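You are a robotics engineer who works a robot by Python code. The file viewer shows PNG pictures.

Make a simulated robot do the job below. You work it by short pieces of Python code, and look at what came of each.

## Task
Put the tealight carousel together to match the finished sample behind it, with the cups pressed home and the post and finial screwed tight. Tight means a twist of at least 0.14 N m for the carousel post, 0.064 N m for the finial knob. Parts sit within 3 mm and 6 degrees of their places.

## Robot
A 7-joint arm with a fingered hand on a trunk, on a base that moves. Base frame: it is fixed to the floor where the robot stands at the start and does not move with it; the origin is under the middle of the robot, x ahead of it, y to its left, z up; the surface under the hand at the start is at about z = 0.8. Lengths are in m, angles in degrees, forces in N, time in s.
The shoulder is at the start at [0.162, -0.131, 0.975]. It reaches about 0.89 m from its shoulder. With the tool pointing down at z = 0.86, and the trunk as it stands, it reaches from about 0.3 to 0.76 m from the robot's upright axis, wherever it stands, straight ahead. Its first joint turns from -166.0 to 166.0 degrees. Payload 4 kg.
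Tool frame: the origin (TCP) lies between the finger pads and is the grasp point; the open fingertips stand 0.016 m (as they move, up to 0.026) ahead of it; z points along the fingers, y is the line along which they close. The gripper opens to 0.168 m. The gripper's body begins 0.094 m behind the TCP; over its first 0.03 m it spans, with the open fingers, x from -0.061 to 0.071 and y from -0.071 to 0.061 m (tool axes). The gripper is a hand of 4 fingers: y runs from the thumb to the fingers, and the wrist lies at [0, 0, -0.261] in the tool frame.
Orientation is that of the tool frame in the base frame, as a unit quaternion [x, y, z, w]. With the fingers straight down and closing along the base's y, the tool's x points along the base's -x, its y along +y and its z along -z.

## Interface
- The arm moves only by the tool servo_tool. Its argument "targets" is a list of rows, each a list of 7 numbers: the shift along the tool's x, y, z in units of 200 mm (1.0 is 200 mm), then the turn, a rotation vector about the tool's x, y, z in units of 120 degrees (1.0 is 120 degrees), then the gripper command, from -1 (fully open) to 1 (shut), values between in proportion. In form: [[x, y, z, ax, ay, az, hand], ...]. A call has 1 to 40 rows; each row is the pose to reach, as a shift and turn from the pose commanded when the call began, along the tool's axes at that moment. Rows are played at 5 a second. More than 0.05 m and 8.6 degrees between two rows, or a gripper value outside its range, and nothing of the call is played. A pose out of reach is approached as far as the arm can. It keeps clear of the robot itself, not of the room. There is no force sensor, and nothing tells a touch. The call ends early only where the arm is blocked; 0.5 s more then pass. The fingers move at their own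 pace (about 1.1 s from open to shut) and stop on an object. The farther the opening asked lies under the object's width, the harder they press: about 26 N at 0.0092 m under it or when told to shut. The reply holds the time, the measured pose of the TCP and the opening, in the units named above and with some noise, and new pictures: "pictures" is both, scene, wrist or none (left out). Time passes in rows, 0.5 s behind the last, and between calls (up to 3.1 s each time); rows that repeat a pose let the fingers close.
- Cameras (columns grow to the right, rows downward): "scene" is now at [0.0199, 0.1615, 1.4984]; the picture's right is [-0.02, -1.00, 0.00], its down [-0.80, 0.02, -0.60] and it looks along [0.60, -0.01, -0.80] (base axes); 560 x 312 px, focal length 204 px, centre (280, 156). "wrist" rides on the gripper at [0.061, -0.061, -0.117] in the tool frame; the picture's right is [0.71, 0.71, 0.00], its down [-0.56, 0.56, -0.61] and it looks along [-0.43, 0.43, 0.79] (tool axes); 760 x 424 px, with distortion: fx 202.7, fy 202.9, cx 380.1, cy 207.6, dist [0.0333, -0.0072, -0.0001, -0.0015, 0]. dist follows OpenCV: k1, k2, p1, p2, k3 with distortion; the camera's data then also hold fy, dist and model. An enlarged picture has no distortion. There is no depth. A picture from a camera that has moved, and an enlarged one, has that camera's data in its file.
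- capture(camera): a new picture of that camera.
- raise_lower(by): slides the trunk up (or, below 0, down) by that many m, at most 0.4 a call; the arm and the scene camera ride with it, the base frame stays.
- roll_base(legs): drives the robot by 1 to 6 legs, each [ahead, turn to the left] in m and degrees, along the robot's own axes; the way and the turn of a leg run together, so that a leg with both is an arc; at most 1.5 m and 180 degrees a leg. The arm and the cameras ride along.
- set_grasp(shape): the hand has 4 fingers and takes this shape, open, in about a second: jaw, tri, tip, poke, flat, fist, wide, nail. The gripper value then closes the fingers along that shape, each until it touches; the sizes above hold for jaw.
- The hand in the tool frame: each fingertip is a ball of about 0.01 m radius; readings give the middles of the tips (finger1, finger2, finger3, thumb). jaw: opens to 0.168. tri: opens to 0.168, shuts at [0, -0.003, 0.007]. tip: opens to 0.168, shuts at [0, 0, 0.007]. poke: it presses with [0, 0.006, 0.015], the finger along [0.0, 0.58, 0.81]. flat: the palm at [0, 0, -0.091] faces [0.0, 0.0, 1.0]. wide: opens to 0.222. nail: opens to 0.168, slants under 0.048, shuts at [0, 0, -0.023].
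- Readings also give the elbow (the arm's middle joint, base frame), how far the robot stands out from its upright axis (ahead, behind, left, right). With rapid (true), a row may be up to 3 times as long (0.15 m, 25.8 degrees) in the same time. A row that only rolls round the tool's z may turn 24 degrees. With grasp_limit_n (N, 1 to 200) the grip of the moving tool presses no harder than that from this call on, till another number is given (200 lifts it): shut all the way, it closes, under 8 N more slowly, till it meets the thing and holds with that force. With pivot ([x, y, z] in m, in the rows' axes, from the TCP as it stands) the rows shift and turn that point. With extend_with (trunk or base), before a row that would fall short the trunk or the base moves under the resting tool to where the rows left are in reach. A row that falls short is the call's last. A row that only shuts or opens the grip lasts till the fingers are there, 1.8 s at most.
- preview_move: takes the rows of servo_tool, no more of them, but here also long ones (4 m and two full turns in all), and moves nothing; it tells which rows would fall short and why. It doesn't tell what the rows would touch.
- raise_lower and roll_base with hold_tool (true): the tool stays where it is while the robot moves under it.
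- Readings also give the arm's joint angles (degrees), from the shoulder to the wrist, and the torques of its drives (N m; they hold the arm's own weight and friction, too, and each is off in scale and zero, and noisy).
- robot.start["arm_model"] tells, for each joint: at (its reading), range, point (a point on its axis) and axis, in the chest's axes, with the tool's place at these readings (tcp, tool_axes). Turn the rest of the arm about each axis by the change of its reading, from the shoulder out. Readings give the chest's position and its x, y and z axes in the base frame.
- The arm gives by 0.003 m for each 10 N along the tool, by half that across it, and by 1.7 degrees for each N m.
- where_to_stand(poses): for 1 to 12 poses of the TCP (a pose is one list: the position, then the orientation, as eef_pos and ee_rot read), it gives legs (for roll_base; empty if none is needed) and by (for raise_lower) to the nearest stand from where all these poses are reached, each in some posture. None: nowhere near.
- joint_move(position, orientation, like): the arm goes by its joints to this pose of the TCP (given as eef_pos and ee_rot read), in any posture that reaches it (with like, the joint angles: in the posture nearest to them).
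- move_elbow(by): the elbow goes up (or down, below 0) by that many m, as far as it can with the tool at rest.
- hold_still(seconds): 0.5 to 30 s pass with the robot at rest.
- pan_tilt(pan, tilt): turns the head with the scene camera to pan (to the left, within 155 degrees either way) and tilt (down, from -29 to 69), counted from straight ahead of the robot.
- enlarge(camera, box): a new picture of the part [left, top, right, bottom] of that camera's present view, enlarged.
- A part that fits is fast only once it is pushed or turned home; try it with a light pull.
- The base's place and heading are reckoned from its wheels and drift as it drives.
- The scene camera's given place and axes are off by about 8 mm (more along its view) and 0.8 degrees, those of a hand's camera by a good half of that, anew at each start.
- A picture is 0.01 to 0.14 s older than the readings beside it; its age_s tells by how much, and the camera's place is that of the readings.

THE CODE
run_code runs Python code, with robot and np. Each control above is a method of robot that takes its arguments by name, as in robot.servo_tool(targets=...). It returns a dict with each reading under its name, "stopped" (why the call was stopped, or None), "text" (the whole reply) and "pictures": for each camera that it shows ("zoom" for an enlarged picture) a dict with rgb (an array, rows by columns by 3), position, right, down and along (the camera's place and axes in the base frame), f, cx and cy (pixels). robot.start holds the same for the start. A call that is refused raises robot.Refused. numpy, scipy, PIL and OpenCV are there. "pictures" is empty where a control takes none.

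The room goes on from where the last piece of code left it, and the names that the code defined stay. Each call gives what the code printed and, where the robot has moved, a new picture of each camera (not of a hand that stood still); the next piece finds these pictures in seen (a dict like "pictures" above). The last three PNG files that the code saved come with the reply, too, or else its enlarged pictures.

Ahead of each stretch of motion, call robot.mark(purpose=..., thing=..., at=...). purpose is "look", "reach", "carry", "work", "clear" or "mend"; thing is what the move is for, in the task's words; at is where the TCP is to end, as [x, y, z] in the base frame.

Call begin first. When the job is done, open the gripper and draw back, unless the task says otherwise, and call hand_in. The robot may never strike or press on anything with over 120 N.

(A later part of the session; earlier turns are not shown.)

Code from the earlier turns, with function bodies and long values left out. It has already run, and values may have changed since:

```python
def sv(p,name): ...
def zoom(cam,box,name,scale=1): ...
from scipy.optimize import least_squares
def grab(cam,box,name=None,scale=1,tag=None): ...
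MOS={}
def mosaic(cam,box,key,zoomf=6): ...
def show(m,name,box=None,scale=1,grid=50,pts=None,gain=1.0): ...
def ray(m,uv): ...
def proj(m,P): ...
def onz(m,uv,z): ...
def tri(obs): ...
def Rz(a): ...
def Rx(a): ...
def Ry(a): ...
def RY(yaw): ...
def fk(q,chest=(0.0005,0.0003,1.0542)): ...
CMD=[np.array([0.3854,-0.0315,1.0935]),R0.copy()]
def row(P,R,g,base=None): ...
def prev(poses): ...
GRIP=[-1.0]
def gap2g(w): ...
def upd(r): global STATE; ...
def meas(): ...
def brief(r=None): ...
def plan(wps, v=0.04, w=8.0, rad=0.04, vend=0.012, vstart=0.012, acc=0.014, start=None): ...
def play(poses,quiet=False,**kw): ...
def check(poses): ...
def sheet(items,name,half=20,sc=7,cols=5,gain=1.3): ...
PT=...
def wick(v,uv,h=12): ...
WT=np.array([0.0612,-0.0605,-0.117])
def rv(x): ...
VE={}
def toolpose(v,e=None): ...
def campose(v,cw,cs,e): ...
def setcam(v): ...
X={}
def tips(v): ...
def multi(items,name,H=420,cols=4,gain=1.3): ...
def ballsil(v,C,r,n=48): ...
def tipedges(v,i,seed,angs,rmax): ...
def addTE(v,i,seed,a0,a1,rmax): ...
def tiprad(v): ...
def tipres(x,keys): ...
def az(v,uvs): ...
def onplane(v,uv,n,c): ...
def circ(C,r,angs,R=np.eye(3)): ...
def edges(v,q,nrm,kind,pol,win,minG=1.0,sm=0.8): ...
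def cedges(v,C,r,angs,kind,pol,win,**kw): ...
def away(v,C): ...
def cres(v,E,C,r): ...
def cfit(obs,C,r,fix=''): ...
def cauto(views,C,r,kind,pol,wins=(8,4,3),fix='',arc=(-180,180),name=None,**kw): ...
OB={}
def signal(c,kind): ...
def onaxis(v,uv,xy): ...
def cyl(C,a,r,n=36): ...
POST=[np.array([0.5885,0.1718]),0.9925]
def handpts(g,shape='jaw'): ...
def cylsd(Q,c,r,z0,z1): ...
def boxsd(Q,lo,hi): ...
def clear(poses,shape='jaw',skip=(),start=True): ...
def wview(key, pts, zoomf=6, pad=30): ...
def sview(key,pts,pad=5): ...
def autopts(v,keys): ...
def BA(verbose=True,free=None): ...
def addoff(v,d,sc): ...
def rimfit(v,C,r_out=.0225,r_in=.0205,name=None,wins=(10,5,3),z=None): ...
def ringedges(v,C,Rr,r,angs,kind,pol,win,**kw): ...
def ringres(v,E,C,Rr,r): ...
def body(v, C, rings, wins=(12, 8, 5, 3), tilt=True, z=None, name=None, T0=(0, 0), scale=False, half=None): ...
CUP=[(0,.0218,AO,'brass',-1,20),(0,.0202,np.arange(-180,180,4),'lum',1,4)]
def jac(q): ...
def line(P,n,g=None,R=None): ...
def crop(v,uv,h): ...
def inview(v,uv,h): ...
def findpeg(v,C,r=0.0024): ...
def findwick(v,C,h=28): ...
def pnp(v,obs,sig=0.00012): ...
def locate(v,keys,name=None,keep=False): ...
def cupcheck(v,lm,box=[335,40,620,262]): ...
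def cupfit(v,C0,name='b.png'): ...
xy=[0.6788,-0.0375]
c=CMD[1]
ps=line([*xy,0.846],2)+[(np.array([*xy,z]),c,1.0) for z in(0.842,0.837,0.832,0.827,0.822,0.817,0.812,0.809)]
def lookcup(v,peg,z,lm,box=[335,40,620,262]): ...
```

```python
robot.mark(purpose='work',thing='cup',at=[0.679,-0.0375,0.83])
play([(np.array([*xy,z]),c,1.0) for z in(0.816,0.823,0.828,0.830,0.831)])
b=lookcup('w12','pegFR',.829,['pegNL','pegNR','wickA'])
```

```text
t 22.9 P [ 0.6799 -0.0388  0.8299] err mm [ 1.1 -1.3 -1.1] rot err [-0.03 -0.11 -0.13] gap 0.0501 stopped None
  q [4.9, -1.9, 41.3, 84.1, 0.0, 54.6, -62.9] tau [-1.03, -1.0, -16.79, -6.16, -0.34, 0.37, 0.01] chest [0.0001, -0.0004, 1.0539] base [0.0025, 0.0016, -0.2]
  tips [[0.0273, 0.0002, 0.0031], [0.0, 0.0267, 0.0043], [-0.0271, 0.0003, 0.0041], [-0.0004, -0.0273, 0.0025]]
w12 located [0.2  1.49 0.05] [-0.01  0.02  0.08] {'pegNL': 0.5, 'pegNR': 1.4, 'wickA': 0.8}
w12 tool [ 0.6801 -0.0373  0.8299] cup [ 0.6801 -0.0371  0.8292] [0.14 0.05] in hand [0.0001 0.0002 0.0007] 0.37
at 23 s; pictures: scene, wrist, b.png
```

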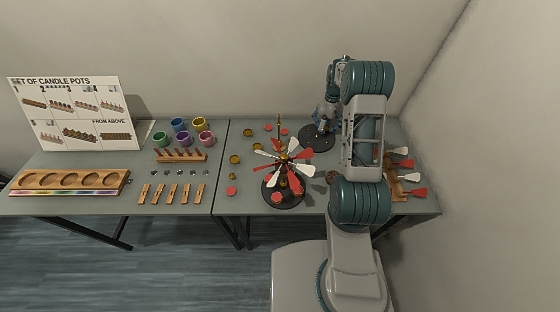

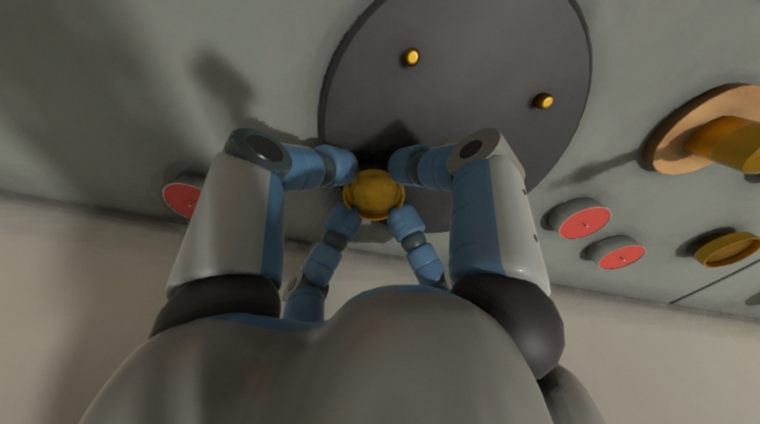

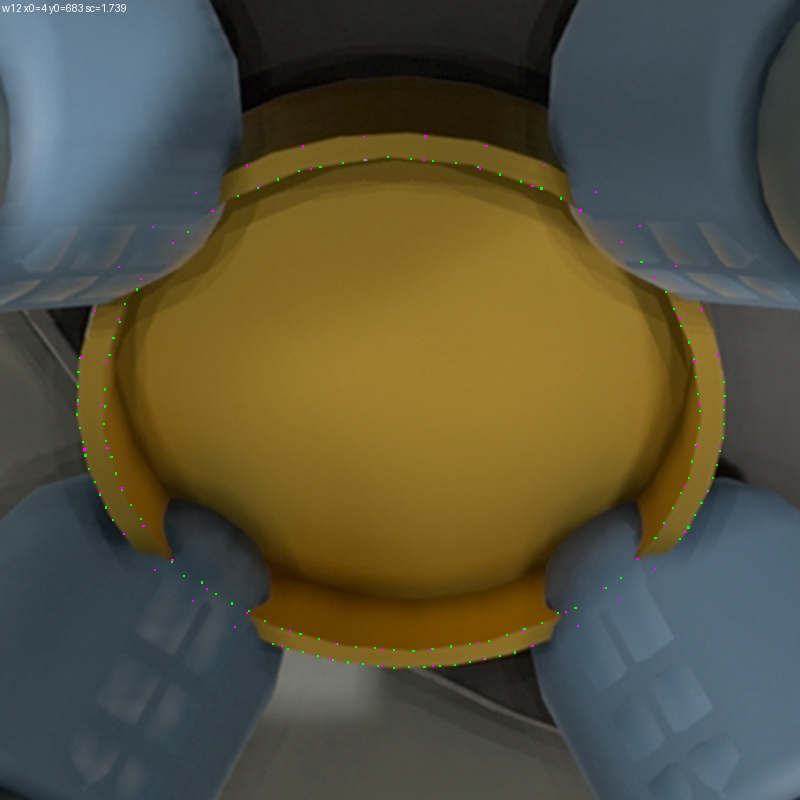

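```python
play([(np.array([*xy,z]),c,1.0) for z in(0.825,0.820,0.827)],quiet=True)
print('cupA',r:=cauto(['s0','w0'],OB['cupA']+[-.001,-.001,.002],.022,'brass',-1,arc=(-85,85),wins=(6,4,3)));OB['cupA']=r[0]
for k in['cupA','cupB','cupC']:
    r=cauto(['s0'],onz('s0',{'cupA':(258.5,163),'cupB':(315.5,247),'cupC':(177.5,323.5)}[k],.817),.0218,'brass',-1,arc=(-85,85),fix='zr');print(k,r);OB[k]=r[0]
r=cauto(['s0','w0'],[.587,.171,.9485],.009,'brass',-1,arc=(-90,90),wins=(6,4,3));print('collar',r);OB['collar']=r[0];POST[0]=r[0][:2];POST[1]=r[0][2]+.046
A=OB['cupA'];g=gap2g(0.054)
robot.mark(purpose='clear',thing='cup',at=[0.68,-0.03,0.86])
play([(CMD[0],c,g),(CMD[0]+[0,0,.002],c,g)],quiet=True)
ps=plan([([xy[0],xy[1],0.868],None,None),([0.686,0.06,0.875],RY(35),None),([0.686,0.25,0.875],RY(42),None),([A[0],A[1],0.87],RY(42),gap2g(0.064)),([A[0]+.0005,A[1],0.819],None,None)],rad=0.03,vend=0.006,w=12)
if clear(ps)>0.01 and check(ps):
    robot.mark(purpose='reach',thing='cup',at=[A[0],A[1],0.82]);play(ps)
```

```text
cupA (array([0.6643, 0.3154, 0.8182]), np.float64(0.02178), 0.22)
cupA (array([0.6658, 0.3157, 0.817 ]), np.float64(0.0218), 0.03)
cupB (array([0.5811, 0.267 , 0.817 ]), np.float64(0.0218), 0.03)
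cupC (array([0.5149, 0.3577, 0.817 ]), np.float64(0.0218), 0.04)
collar (array([0.5882, 0.1715, 0.948 ]), np.float64(0.00876), 0.12)
clear: {'post': (24, [0.69, 0.22, 0.87]), 'sample': 133, 'wall': (13, [0.68, 0.02, 0.87]), 'rack': 78, 'pots': 55}
17 rows: every row is in reach
Traceback (most recent call last):
  File "code40", line 12, in <module>
    robot.mark(purpose='reach',thing='cup',at=[A[0],A[1],0.82]);play(ps)
                                                                ~~~~^^^^
  File "code10", line 52, in play
    r=upd(robot.servo_tool(targets=[row(*p) for p in ch],**kw))
          ~~~~~~~~~~~~~~~~^^^^^^^^^^^^^^^^^^^^^^^^^^^^^^^^^^^^
Refused: row 3 steps farther than a row can; nothing moved
at 25 s; pictures: scene, wrist
```

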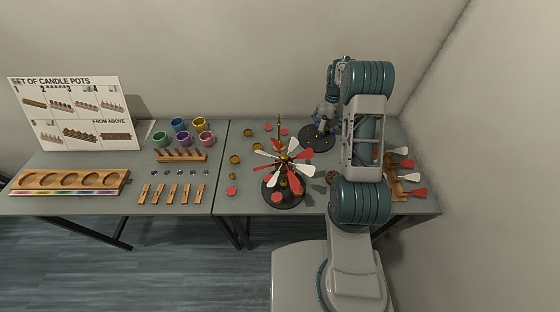

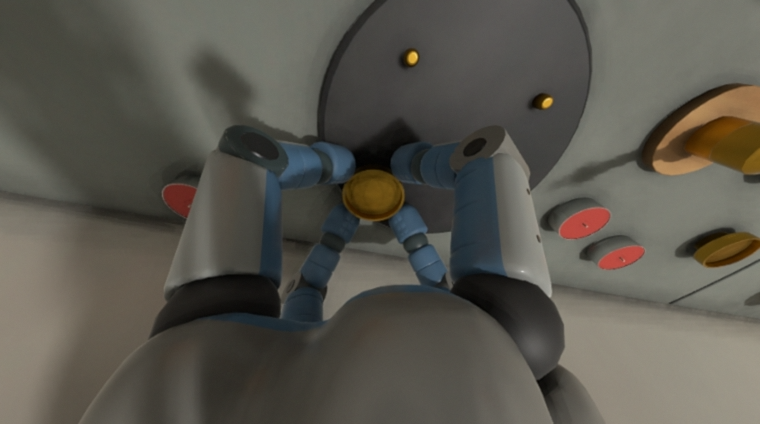

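```python
b=lookcup('w13','pegFR',.829,['pegNL','pegNR','wickA'])
ps=plan([([xy[0]-.003,xy[1],0.868],None,None),([0.682,0.06,0.875],RY(35),None),([0.686,0.25,0.875],RY(42),None),([A[0],A[1],0.87],RY(42),gap2g(0.064)),([A[0]+.0005,A[1],0.819],None,None)],rad=0.03,vend=0.006)
if clear(ps)>0.01 and check(ps):
    robot.mark(purpose='reach',thing='cup',at=[A[0],A[1],0.82]);play(ps)
```

```text
w13 located [0.25 1.51 0.5 ] [0.02 0.   0.03] {'pegNL': 0.4, 'pegNR': 0.9, 'wickA': 0.3}
w13 tool [ 0.6798 -0.0372  0.83  ] cup [ 0.6802 -0.0371  0.8295] [-0.07  0.01] in hand [-0.0002  0.0002  0.0005] 0.36
clear: {'post': (24, [0.68, 0.22, 0.87]), 'sample': 131, 'wall': (17, [0.68, 0.01, 0.87]), 'rack': 78, 'pots': 55}
20 rows: every row is in reach
t 29.4 P [0.6677 0.316  0.8185] err mm [ 1.4  0.3 -0.5] rot err [-0.28 -0.23 -0.06] gap 0.0646 stopped None
  q [-15.6, -16.0, 59.5, 53.0, 0.6, 67.4, -101.0] tau [0.66, 0.09, -17.72, -5.68, -0.04, -0.06, -0.04] chest [-0.0005, 0.0008, 1.0543] base [0.0025, 0.0016, -0.2]
  tips [[0.0424, 0.0001, 0.0067], [-0.0003, 0.041, 0.0058], [-0.0418, 0.0, 0.0069], [0.0002, -0.0414, 0.0062]]
at 29 s; pictures: scene, wrist, b.png
```

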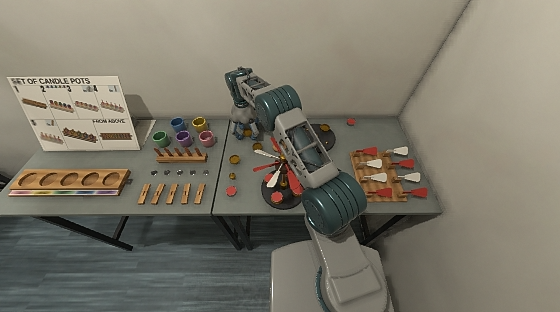

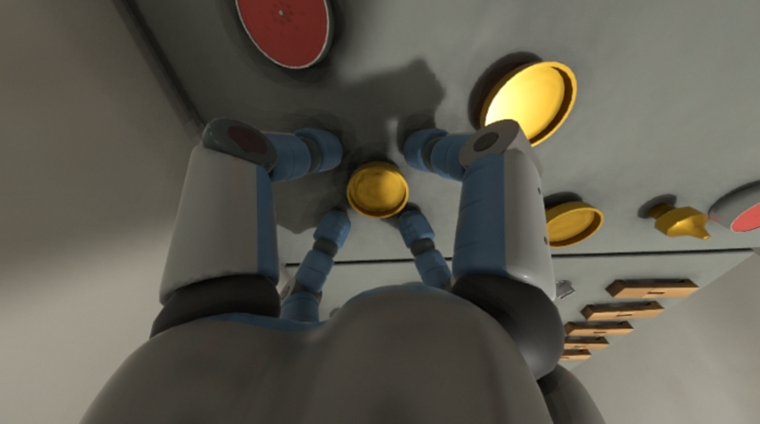

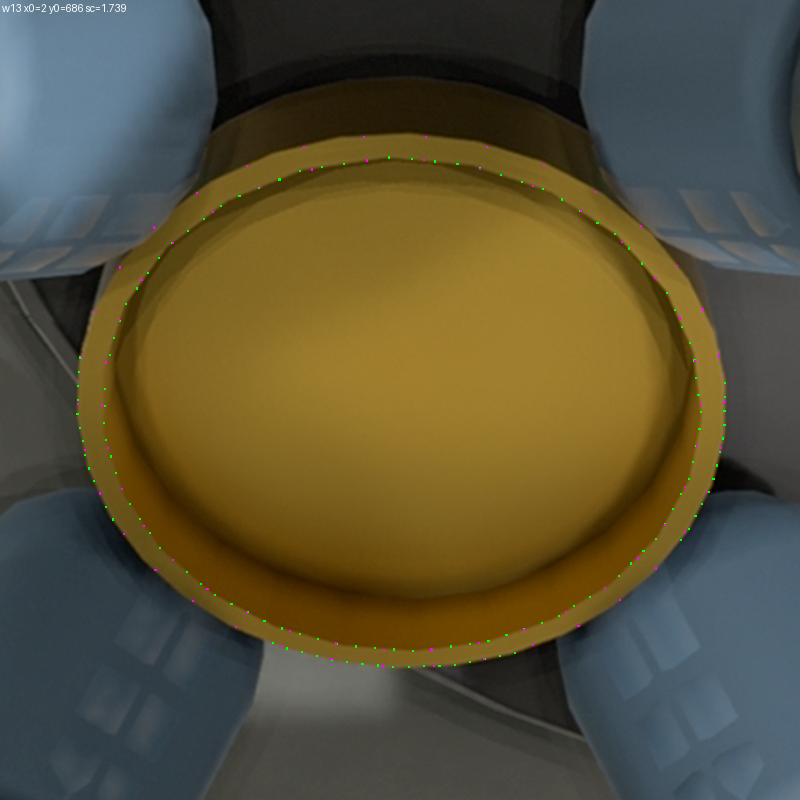

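```python
mosaic('wrist',[230,0,760,260],'w14');setcam('w14')
locate('w14',['wickB','wickC'],'a.png')
b=cupfit('w14',[*A[:2],.817])
show('w14','c.png',[2200,1000,3000,1500],2,grid=50,gain=1.2);print(MOS['w14']['rgb'].shape)
```

```text
w14 located [-0.07  0.73  0.08] [-0.02 -0.01 -0.  ] {'wickB': 0.1}
w14 tool [0.6676 0.3167 0.8186] cup [0.6646 0.3159 0.8162] [-0.14  0.02] in hand [0.0028 0.0014 0.0023] 0.34
(1567, 3197, 3)
at 29 s; pictures: a.png, b.png, c.png
```

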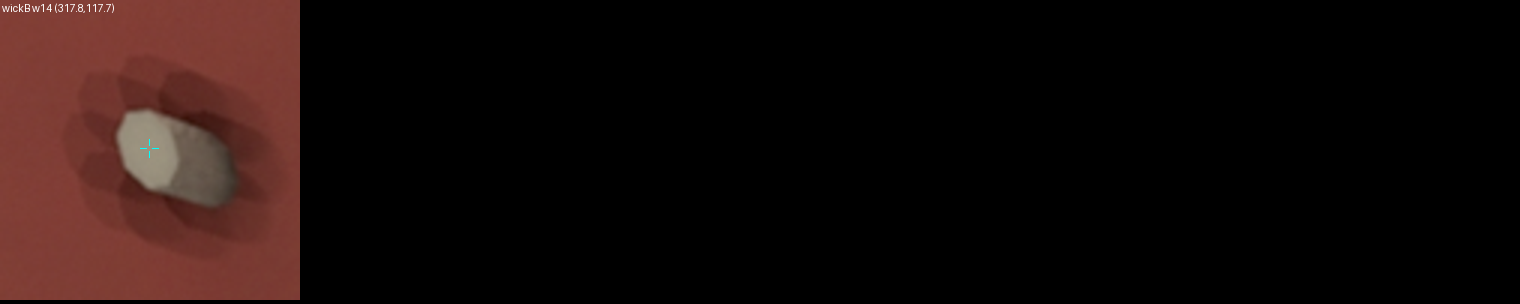

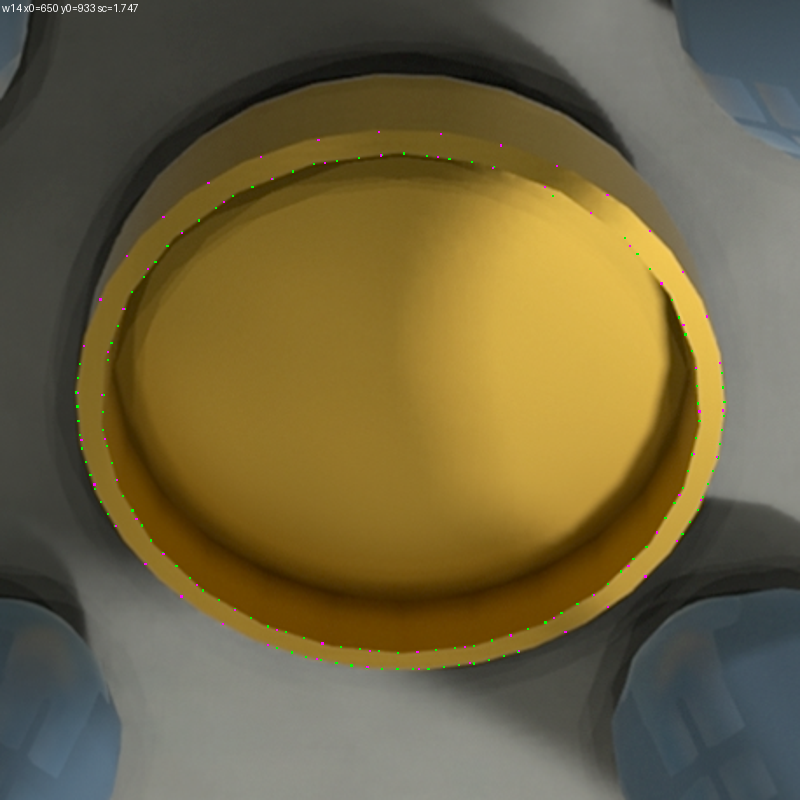

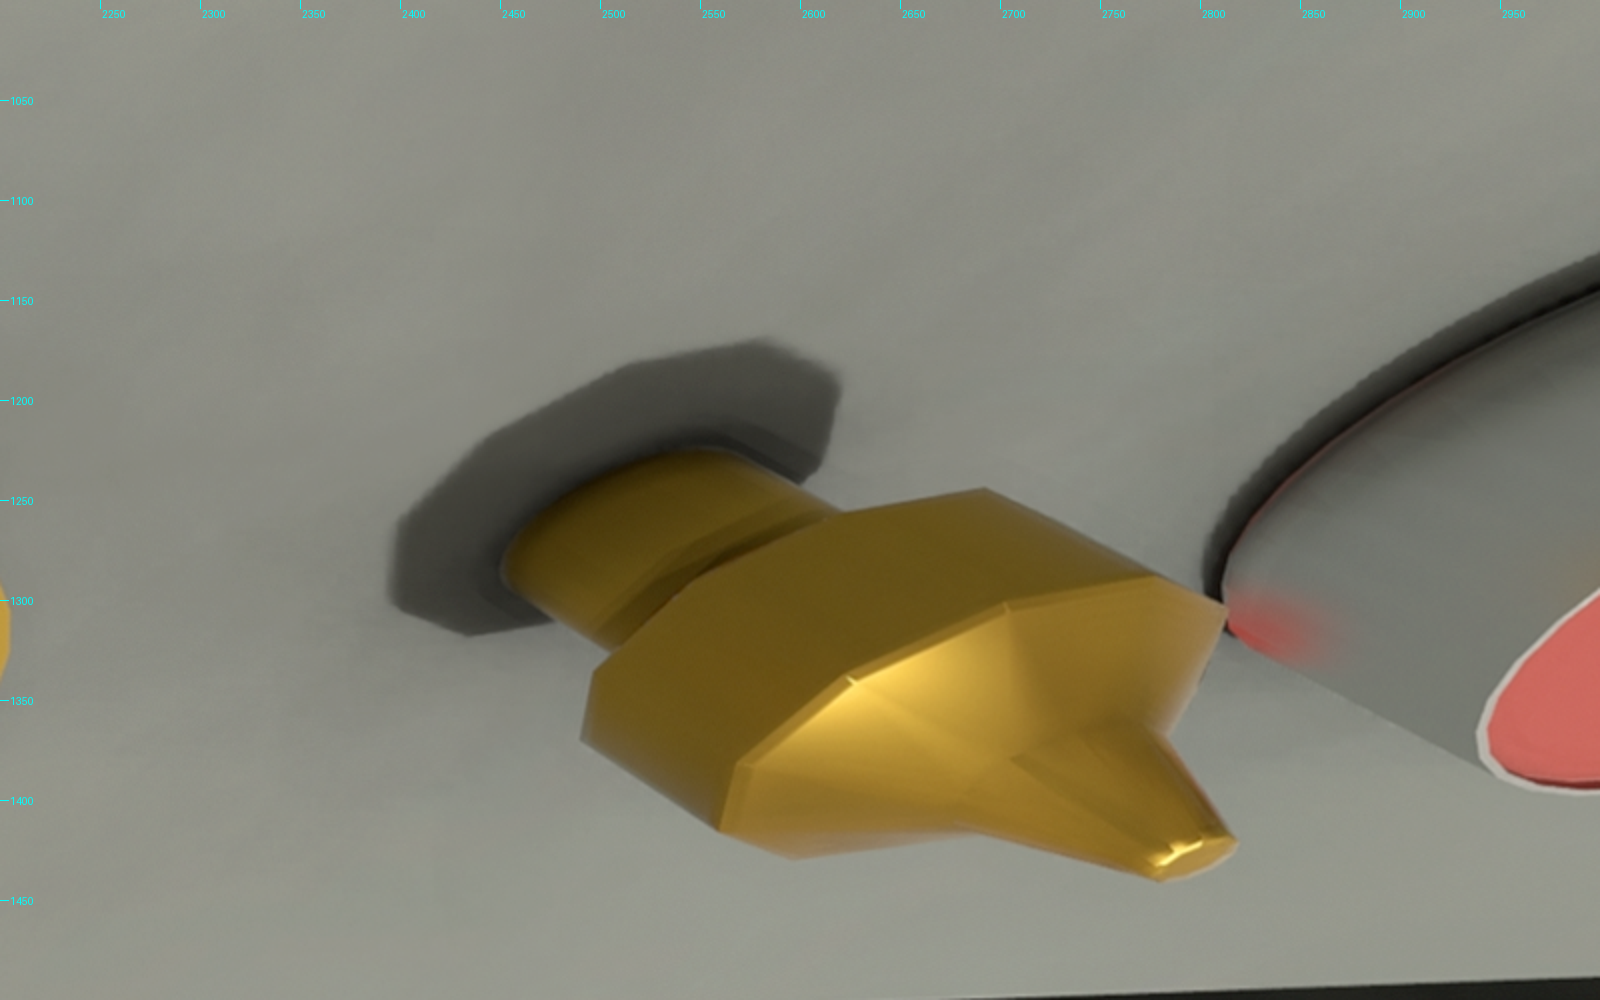

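```python
P0=CMD[0]+[-.002,-.0003,.0012];R=CMD[1]
pre=[(P0,R,gap2g(.055)),(P0,R,1.0)]
G0=GRIP[0];GRIP[0]=1.0;T=X['pegFL']
ps=pre+plan([([P0[0],P0[1],0.868],None,None),([0.686,0.25,0.872],None,None),([0.684,0.10,0.872],RY(35),None),([T[0],T[1],0.868],RY(25),None),([T[0],T[1],0.842],None,None)],rad=0.03,vend=0.006,start=(P0,R));GRIP[0]=G0
if clear(ps)>0.01 and check(ps):
    play(pre,quiet=True);robot.mark(purpose='carry',thing='cup',at=[T[0],T[1],0.83]);play(ps[2:])
```

```text
clear: {'post': 28, 'sample': 132, 'wall': 30, 'rack': 142, 'pots': 56}
14 rows: every row is in reach
t 33.9 P [0.6791 0.044  0.8414] err mm [-0.5  0.5 -0.6] rot err [0.09 0.14 0.18] gap 0.0391 stopped None
  q [6.2, -13.7, 40.8, 82.1, -0.2, 57.2, -107.5] tau [0.48, -0.1, -15.48, -5.41, 0.11, 0.02, -0.05] chest [-0.0005, 0.0006, 1.0543] base [0.0025, 0.0016, -0.2]
  tips [[0.0271, 0.0006, 0.0062], [-0.0003, 0.0279, 0.0061], [-0.0265, 0.0005, 0.0061], [-0.0006, -0.0255, 0.0045]]
at 34 s; pictures: scene, wrist
```

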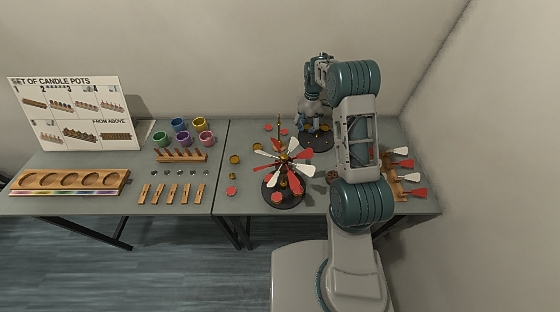

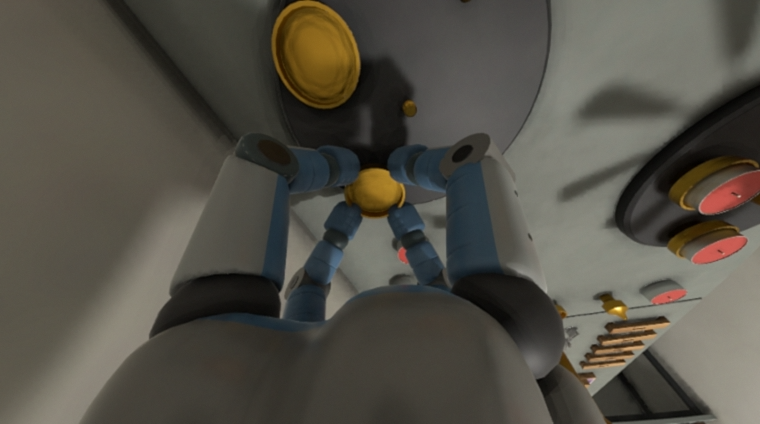

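```python
mosaic('wrist',[262,0,445,225],'w15');setcam('w15')
mosaic('wrist',[633,175,760,310],'w15b');setcam('w15b')
def locate2(v,keys,name=None,keep=False,extra=()):
    obs=[];its=[];ks=[]
    for vv in [v]+[v+s for s in 'bcd' if v+s in MOS]:
        setcam(vv)
        for k in keys:
            if k in ks: continue
            uv=findwick(vv,X[k]) if 'wick' in k else findpeg(vv,X[k],0.003 if k=='stud' else .0027)
            if uv is None: continue
            its.append((k,vv,uv));ks.append(k);a,b=MOS[vv],MOS[v];obs.append((X[k],(uv-[a['cx'],a['cy']])*b['f']/a['f']+[b['cx'],b['cy']]))
    if not obs: print('no landmarks');return
    r=pnp(v,obs+list(extra));print(v,'located',np.round(1000*VE[v][:3],2),np.round(np.degrees(VE[v][3:]),2),{k:round(float(q),1) for k,q in zip(ks,r)},np.round(r[len(ks):],1))
    for s in 'bcd':
        if v+s in MOS: VE[v+s]=VE[v];setcam(v+s)
    if name: sheet(its,name,half=50,sc=3,cols=5)
    if keep:
        for k,o in zip(ks,obs): PT[k][v]=tuple(o[1])
locate2('w15',['stud','wickC','swick2'],'a.png',keep=True)
b0=cupfit('w15',[*X['pegFR'][:2],.829],'c.png')
P,R=toolpose('w15');b=cupfit('w15',P+R@[0,.001,.002])
print('bottom - peg',1000*(b['C']-b['R'][:,2]*.0168-X['pegFL']))
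```

```text
w15 located [-0.48  1.61  0.67] [-0.02 -0.01  0.11] {'stud': 22.6, 'wickC': 0.7} []
w15 tool [0.6786 0.0456 0.8421] cup [ 0.6767 -0.0364  0.8341] [7.58 0.9 ] in hand [ 0.0367 -0.0733  0.0079] 0.46
w15 tool [0.6786 0.0456 0.8421] cup [0.6782 0.0467 0.8384] [-0.54  0.13] in hand [-0.0001  0.0012  0.0036] 0.31
bottom - peg [-1.4463  3.0771  2.2401]
at 34 s; pictures: a.png, c.png, b.png
```

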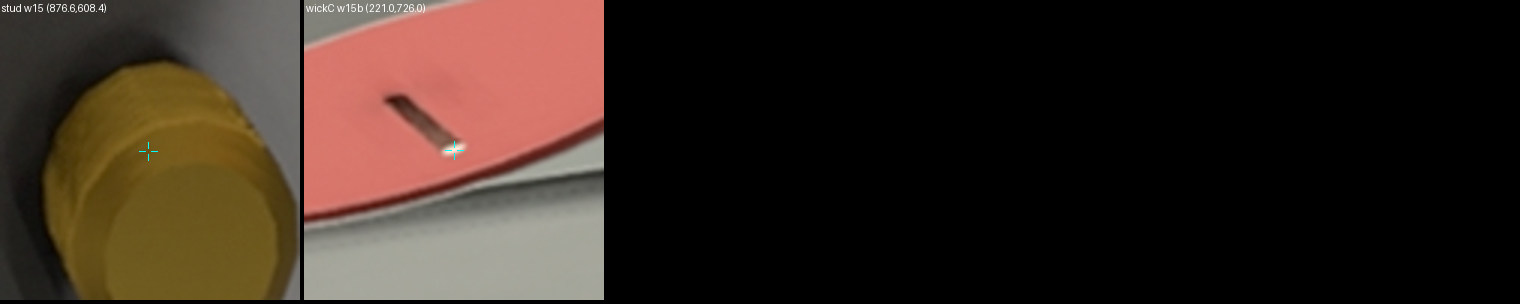

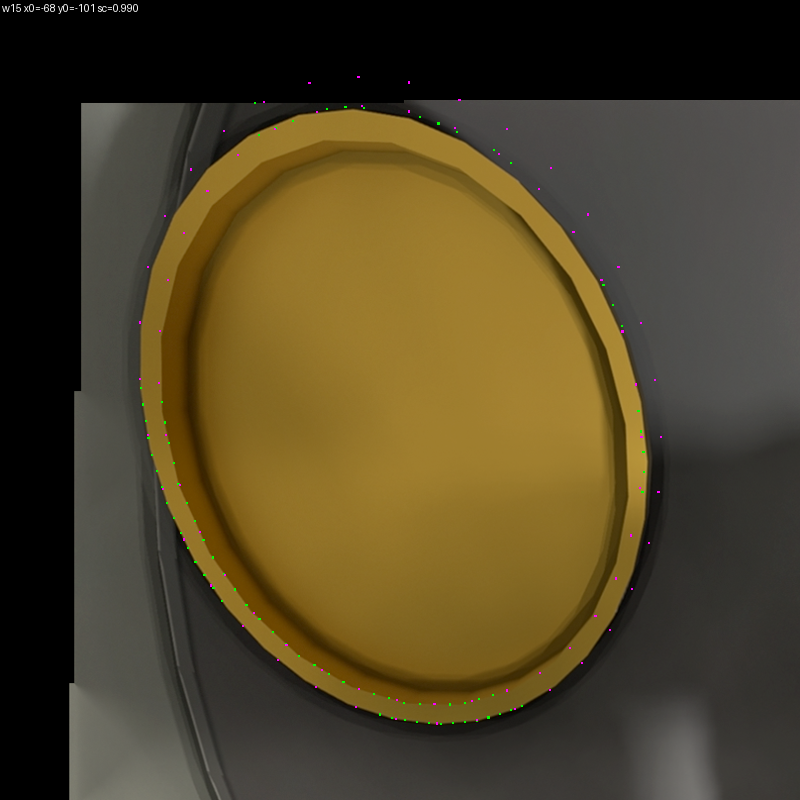

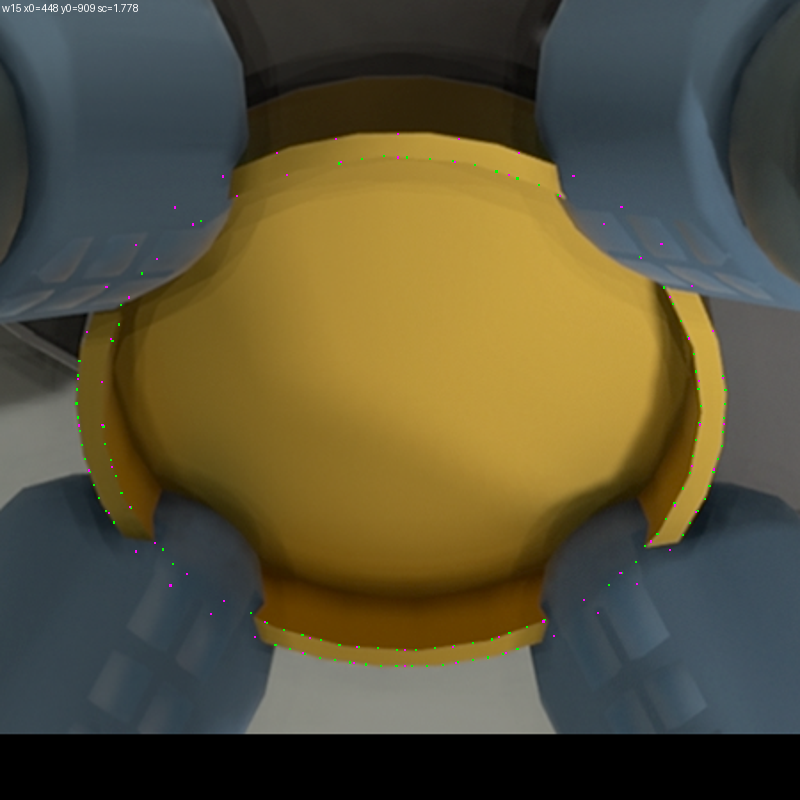

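```python
PT['stud'].pop('w15',None)
def px(v,q):
    m=MOS[v];H,W=m['rgb'].shape[:2];x=np.clip(q[:,0].astype(int),0,W-1);y=np.clip(q[:,1].astype(int),0,H-1);ok=(q[:,0]>2)&(q[:,0]<W-2)&(q[:,1]>2)&(q[:,1]<H-2)
    return m['rgb'][y,x].astype(float)*ok[:,None]
def isbrass(c): return (c[:,0]-c[:,2]>0.35*c[:,0])&(c[:,1]>0.55*c[:,0])&(c[:,0]>35)
def isplate(c): return (np.ptp(c,axis=1)<0.2*c.max(1)+4)&(c.max(1)<125)&(c.max(1)>3)
def istable(c): return (np.ptp(c,axis=1)<0.2*c.max(1)+4)&(c.max(1)>30)
def isred(c): return (c[:,0]-c[:,1]>0.3*c[:,0])&(c[:,0]>60)&(np.abs(c[:,1]-c[:,2])<25)
def anyc(c): return c.max(1)>3
def ring_lm(kind,C):
    C=np.array(C,float)
    if kind=='cup': return dict(C=C,r=.0218,kind='brass',pol=-1,ins=isbrass,out=isplate,h=.010,side='top',step=4)
    if kind=='base': return dict(C=np.array([C[0],C[1],.8098]),r=.0847,kind='lum',pol=1,ins=isplate,out=istable,h=.0098,side='top',step=2,wmax=12,sig=3)
    if kind=='stud': return dict(C=C-[0,0,.001],r=.004,kind='brass',pol=-1,ins=isbrass,out=isplate,h=.011,side='top',step=8)
    if kind=='peg': return dict(C=np.array([C[0],C[1],.812]),r=.004,kind='brass',pol=-1,ins=isbrass,out=isplate,h=0,side='bot',step=8)
    if kind=='tl': return dict(C=C,r=.01845,kind='red',pol=-1,ins=isred,out=anyc,h=0,side='all',step=5)
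def lm_edges(v,L,w):
    C=L['C'];o=MOS[v]['position'];d=np.linalg.norm((C-o)[:2]);a=np.arange(-180,180,L['step'])
    vis=(d*np.cos(np.radians(a))+L['r'])/max(d,1e-6)
    if L['side']=='top': a=a[vis>0.05]
    if L['side']=='bot': a=a[vis<-0.2]
    if len(a)<3: return np.zeros((0,2))
    a=a+away(v,C);q=proj(v,circ(C,L['r'],a));H,W=MOS[v]['rgb'].shape[:2];ok=(q[:,0]>5)&(q[:,0]<W-5)&(q[:,1]>5)&(q[:,1]<H-5)&((circ(C,L['r'],a)-o)@MOS[v]['along']>0.02)
    if ok.sum()<3: return np.zeros((0,2))
    E=cedges(v,C,L['r'],a[ok],L['kind'],L['pol'],w,minG=1.0)
    if len(E)==0: return E
    Q=np.array([onz(v,e,C[2]) for e in E]);u=Q-C;u/=np.linalg.norm(u,axis=1)[:,None];n=proj(v,Q+1e-4*u)-E;n/=np.linalg.norm(n,axis=1)[:,None]
    return E[L['ins'](px(v,E-5*n))&L['out'](px(v,E+6*n))&L['out'](px(v,E+12*n))]
def rlocate(v,lms,pts=(),name=None,wins=(22,12,6,3),quiet=False):
    m=MOS[v];Pt,Rt=toolpose(v,np.zeros(6));vs=[v]+[v+s for s in 'bcd' if v+s in MOS];e=np.zeros(6)
    def sete(e):
        for vv in vs: VE[vv]=e;setcam(vv)
    sete(e);pobs=[]
    for w in wins:
        Es=[(vv,L,lm_edges(vv,L,w)) for vv in vs for L in lms if w<=L.get('wmax',99)]
        pobs=[(vv,X[k],uv) for vv in vs for k in pts if (uv:=findwick(vv,X[k]) if 'wick' in k else findpeg(vv,X[k],.0027)) is not None]
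        def f(e,det=False):
            sete(e);rs=[ringres(vv,E,L['C'],np.eye(3),L['r']) for vv,L,E in Es];ps=[proj(vv,Q)-uv for vv,Q,uv in pobs]
            if det: return [(len(r),round(float(np.median(np.abs(r))),1)) for r in rs if len(r)],[round(float(np.linalg.norm(p)),1) for p in ps]
            sc=max(1,w/4)
            z=np.concatenate([np.sign(r)*np.sqrt(np.log1p((r/sc)**2))*sc/L.get('sig',2) for r,(vv,L,E) in zip(rs,Es)]+[np.sign(p)*np.sqrt(np.log1p((p/2/sc)**2))*2*sc for p in ps]+[np.zeros(0)])
            return np.r_[z,e[:3]/.0006,e[3:]/.001,(Pt+e[:3]+rv(e[3:])@Rt@WT-m['nom']['position'])/.0008]
        s=least_squares(f,e,x_scale=1e-3);e=s.x
    d=f(e,True);sd=np.sqrt(np.diag(np.linalg.inv(s.jac.T@s.jac)))
    if not quiet: print(v,'located',np.round(1000*e[:3],2),np.round(np.degrees(e[3:]),2),'sd',np.round(1000*sd[:3],2),d)
    if name:
        pp=[E for vv,L,E in Es if vv==v]+[np.array([uv]) for vv,Q,uv in pobs if vv==v];show(v,name,scale=min(1,1100/max(m['rgb'].shape[:2])),grid=200,pts=np.vstack(pp),gain=1.3)
SEAT={'FR':np.array([0.6801,-0.0371,0.8291])}
def baselms(pegs=()): return [ring_lm('cup',c) for c in SEAT.values()]+[ring_lm('base',X['stud']),ring_lm('stud',X['stud'])]
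rlocate('w15',baselms(),['wickC'],'a.png')
P,R=toolpose('w15');b=cupfit('w15',P+R@[0,.0012,.0036])
print('bottom - peg',1000*(b['C']-b['R'][:,2]*.0168-X['pegFL']))
```

```text
w15 located [ 0.69 -0.03  1.3 ] [-0.02 -0.01  0.11] sd [0.07 0.03 0.13] ([(61, 0.3), (24, 1.8), (11, 1.8)], [0.9])
w15 tool [0.6798 0.044  0.8427] cup [0.6793 0.0451 0.8391] [-0.54  0.12] in hand [-0.0001  0.0012  0.0036] 0.31
bottom - peg [-0.2759  1.4323  2.8787]
at 34 s; pictures: a.png, b.png
```

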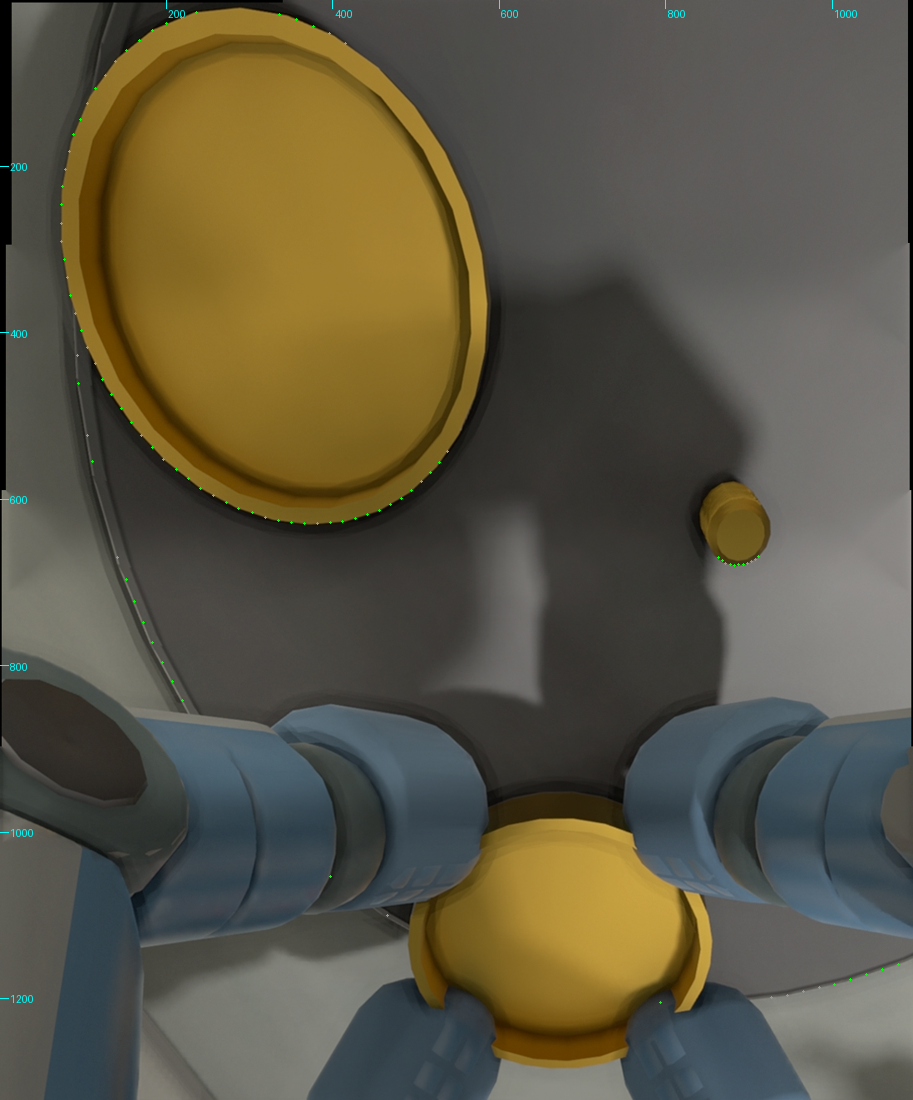

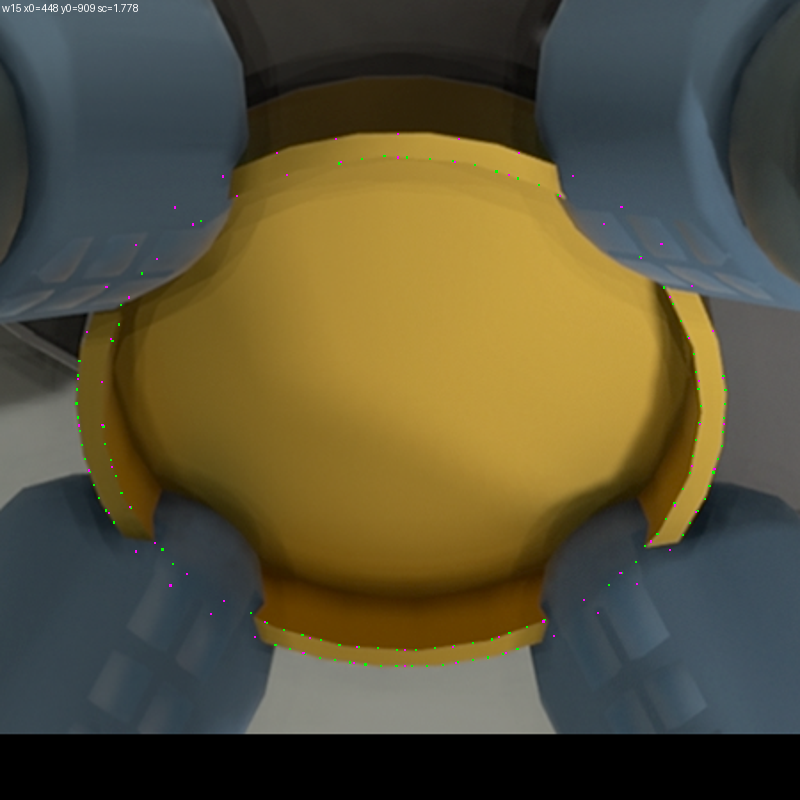

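```python
robot.mark(purpose='work',thing='cup',at=[0.680,0.042,0.831])
xy=CMD[0][:2]+[.0005,-.0016];c=CMD[1]
play([(np.array([*xy,z]),c,1.0) for z in(0.841,0.838,0.834,0.830,0.825,0.820,0.817)])
def lookcup(v,peg,box,z=.829,pts=()):
    mosaic('wrist',box,v);setcam(v);rlocate(v,baselms(),pts,'a.png');return cupfit(v,[*X[peg][:2],z])
b=lookcup('w16','pegFL',[262,0,445,235])
```

```text
t 35.5 P [0.6795 0.0431 0.8306] err mm [-0.6  1.2 13.6] rot err [ 0.21 -0.42  0.29] gap 0.0397 stopped None
  q [6.3, -13.7, 42.5, 82.2, -0.3, 55.1, -107.6] tau [0.17, -0.13, -3.29, 0.16, 0.08, -1.02, 0.0] chest [-0.0025, -0.0003, 1.0548] base [0.0025, 0.0016, -0.2]
  tips [[0.0276, -0.0001, 0.0058], [-0.0003, 0.0279, 0.0061], [-0.0265, 0.0005, 0.0061], [-0.0006, -0.0255, 0.0045]]
w16 located [ 0.81 -0.21  1.5 ] [-0.02 -0.02  0.03] sd [0.07 0.04 0.12] ([(48, 0.7), (15, 0.8), (20, 0.5)], [])
w16 tool [0.6803 0.0429 0.8321] cup [0.6798 0.0438 0.8299] [-0.01 -0.  ] in hand [0.0001 0.001  0.0022] 0.36
at 36 s; pictures: scene, wrist, a.png, b.png
```

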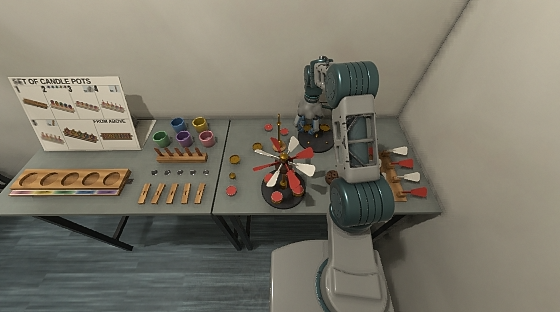

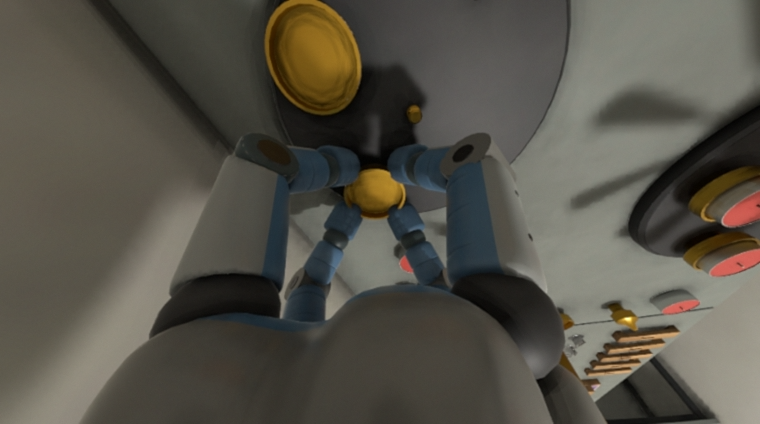

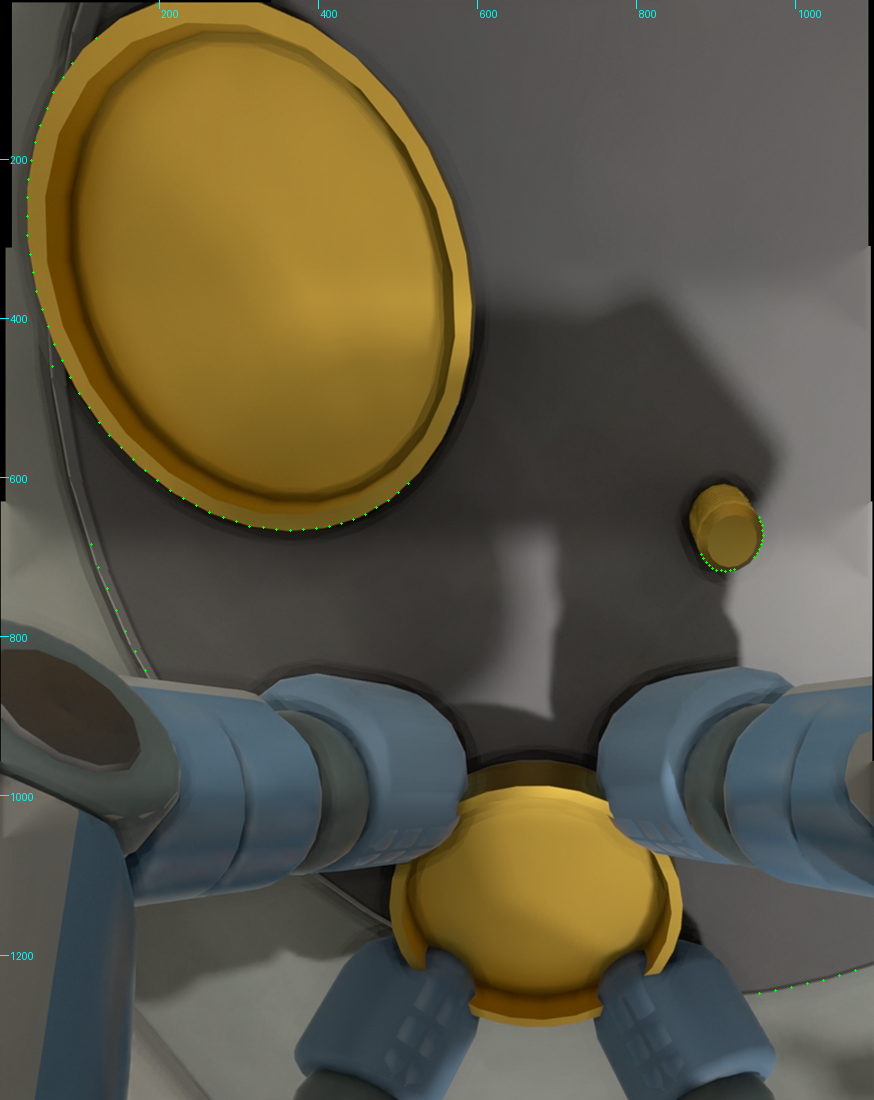

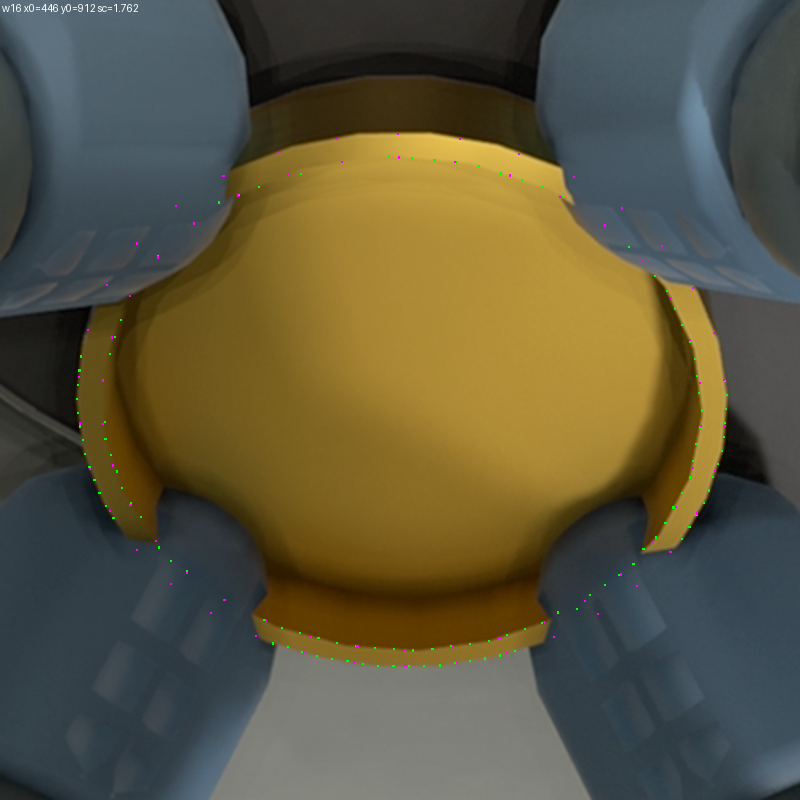

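```python
xy=CMD[0][:2]+[.0002,.0006]
play([(np.array([*xy,z]),c,1.0) for z in(0.824,0.830,0.8325,0.8335)])
b=lookcup('w17','pegFL',[262,0,445,235])
def outer(v,C):
    b=body(v,C,[(0,.0218,np.arange(-100,100,4),'brass',-1,20)],tilt=False,wins=(10,5,3));return b['C'],b['res']
for v in['w15','w16','w17']: print(v,outer(v,SEAT['FR']),outer(v,[*X['pegFL'][:2],.839 if v=='w15' else .8295]))
```

```text
t 36.4 P [0.6799 0.0419 0.8323] err mm [-0.4 -0.6 -1.2] rot err [0.2  0.16 0.18] gap 0.0395 stopped None
  q [6.3, -13.7, 42.0, 82.2, -0.3, 55.9, -107.6] tau [0.36, -0.05, -15.79, -5.77, 0.04, -0.16, -0.03] chest [-0.0004, -0.0002, 1.0544] base [0.0025, 0.0016, -0.2]
  tips [[0.0273, 0.0005, 0.006], [-0.0003, 0.0279, 0.0061], [-0.0265, 0.0005, 0.0061], [-0.0006, -0.0255, 0.0045]]
w17 located [0.92 1.   0.42] [ 0.01 -0.01  0.  ] sd [0.11 0.03 0.15] ([(57, 0.3), (17, 0.8), (8, 2.3)], [])
w17 tool [0.6808 0.0429 0.8327] cup [0.6803 0.0438 0.8294] [0.24 0.38] in hand [0.0001 0.001  0.0033] 0.37
w15 (array([ 0.6801, -0.0371,  0.8292]), 0.23) (array([0.6792, 0.0448, 0.8392]), 0.25)
w16 (array([ 0.6796, -0.0371,  0.83  ]), 0.24) (array([0.6797, 0.0437, 0.8301]), 0.17)
w17 (array([ 0.68  , -0.0371,  0.8293]), 0.27) (array([0.6802, 0.0437, 0.8296]), 0.14)
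at 36 s; pictures: scene, wrist, a.png, b.png
```

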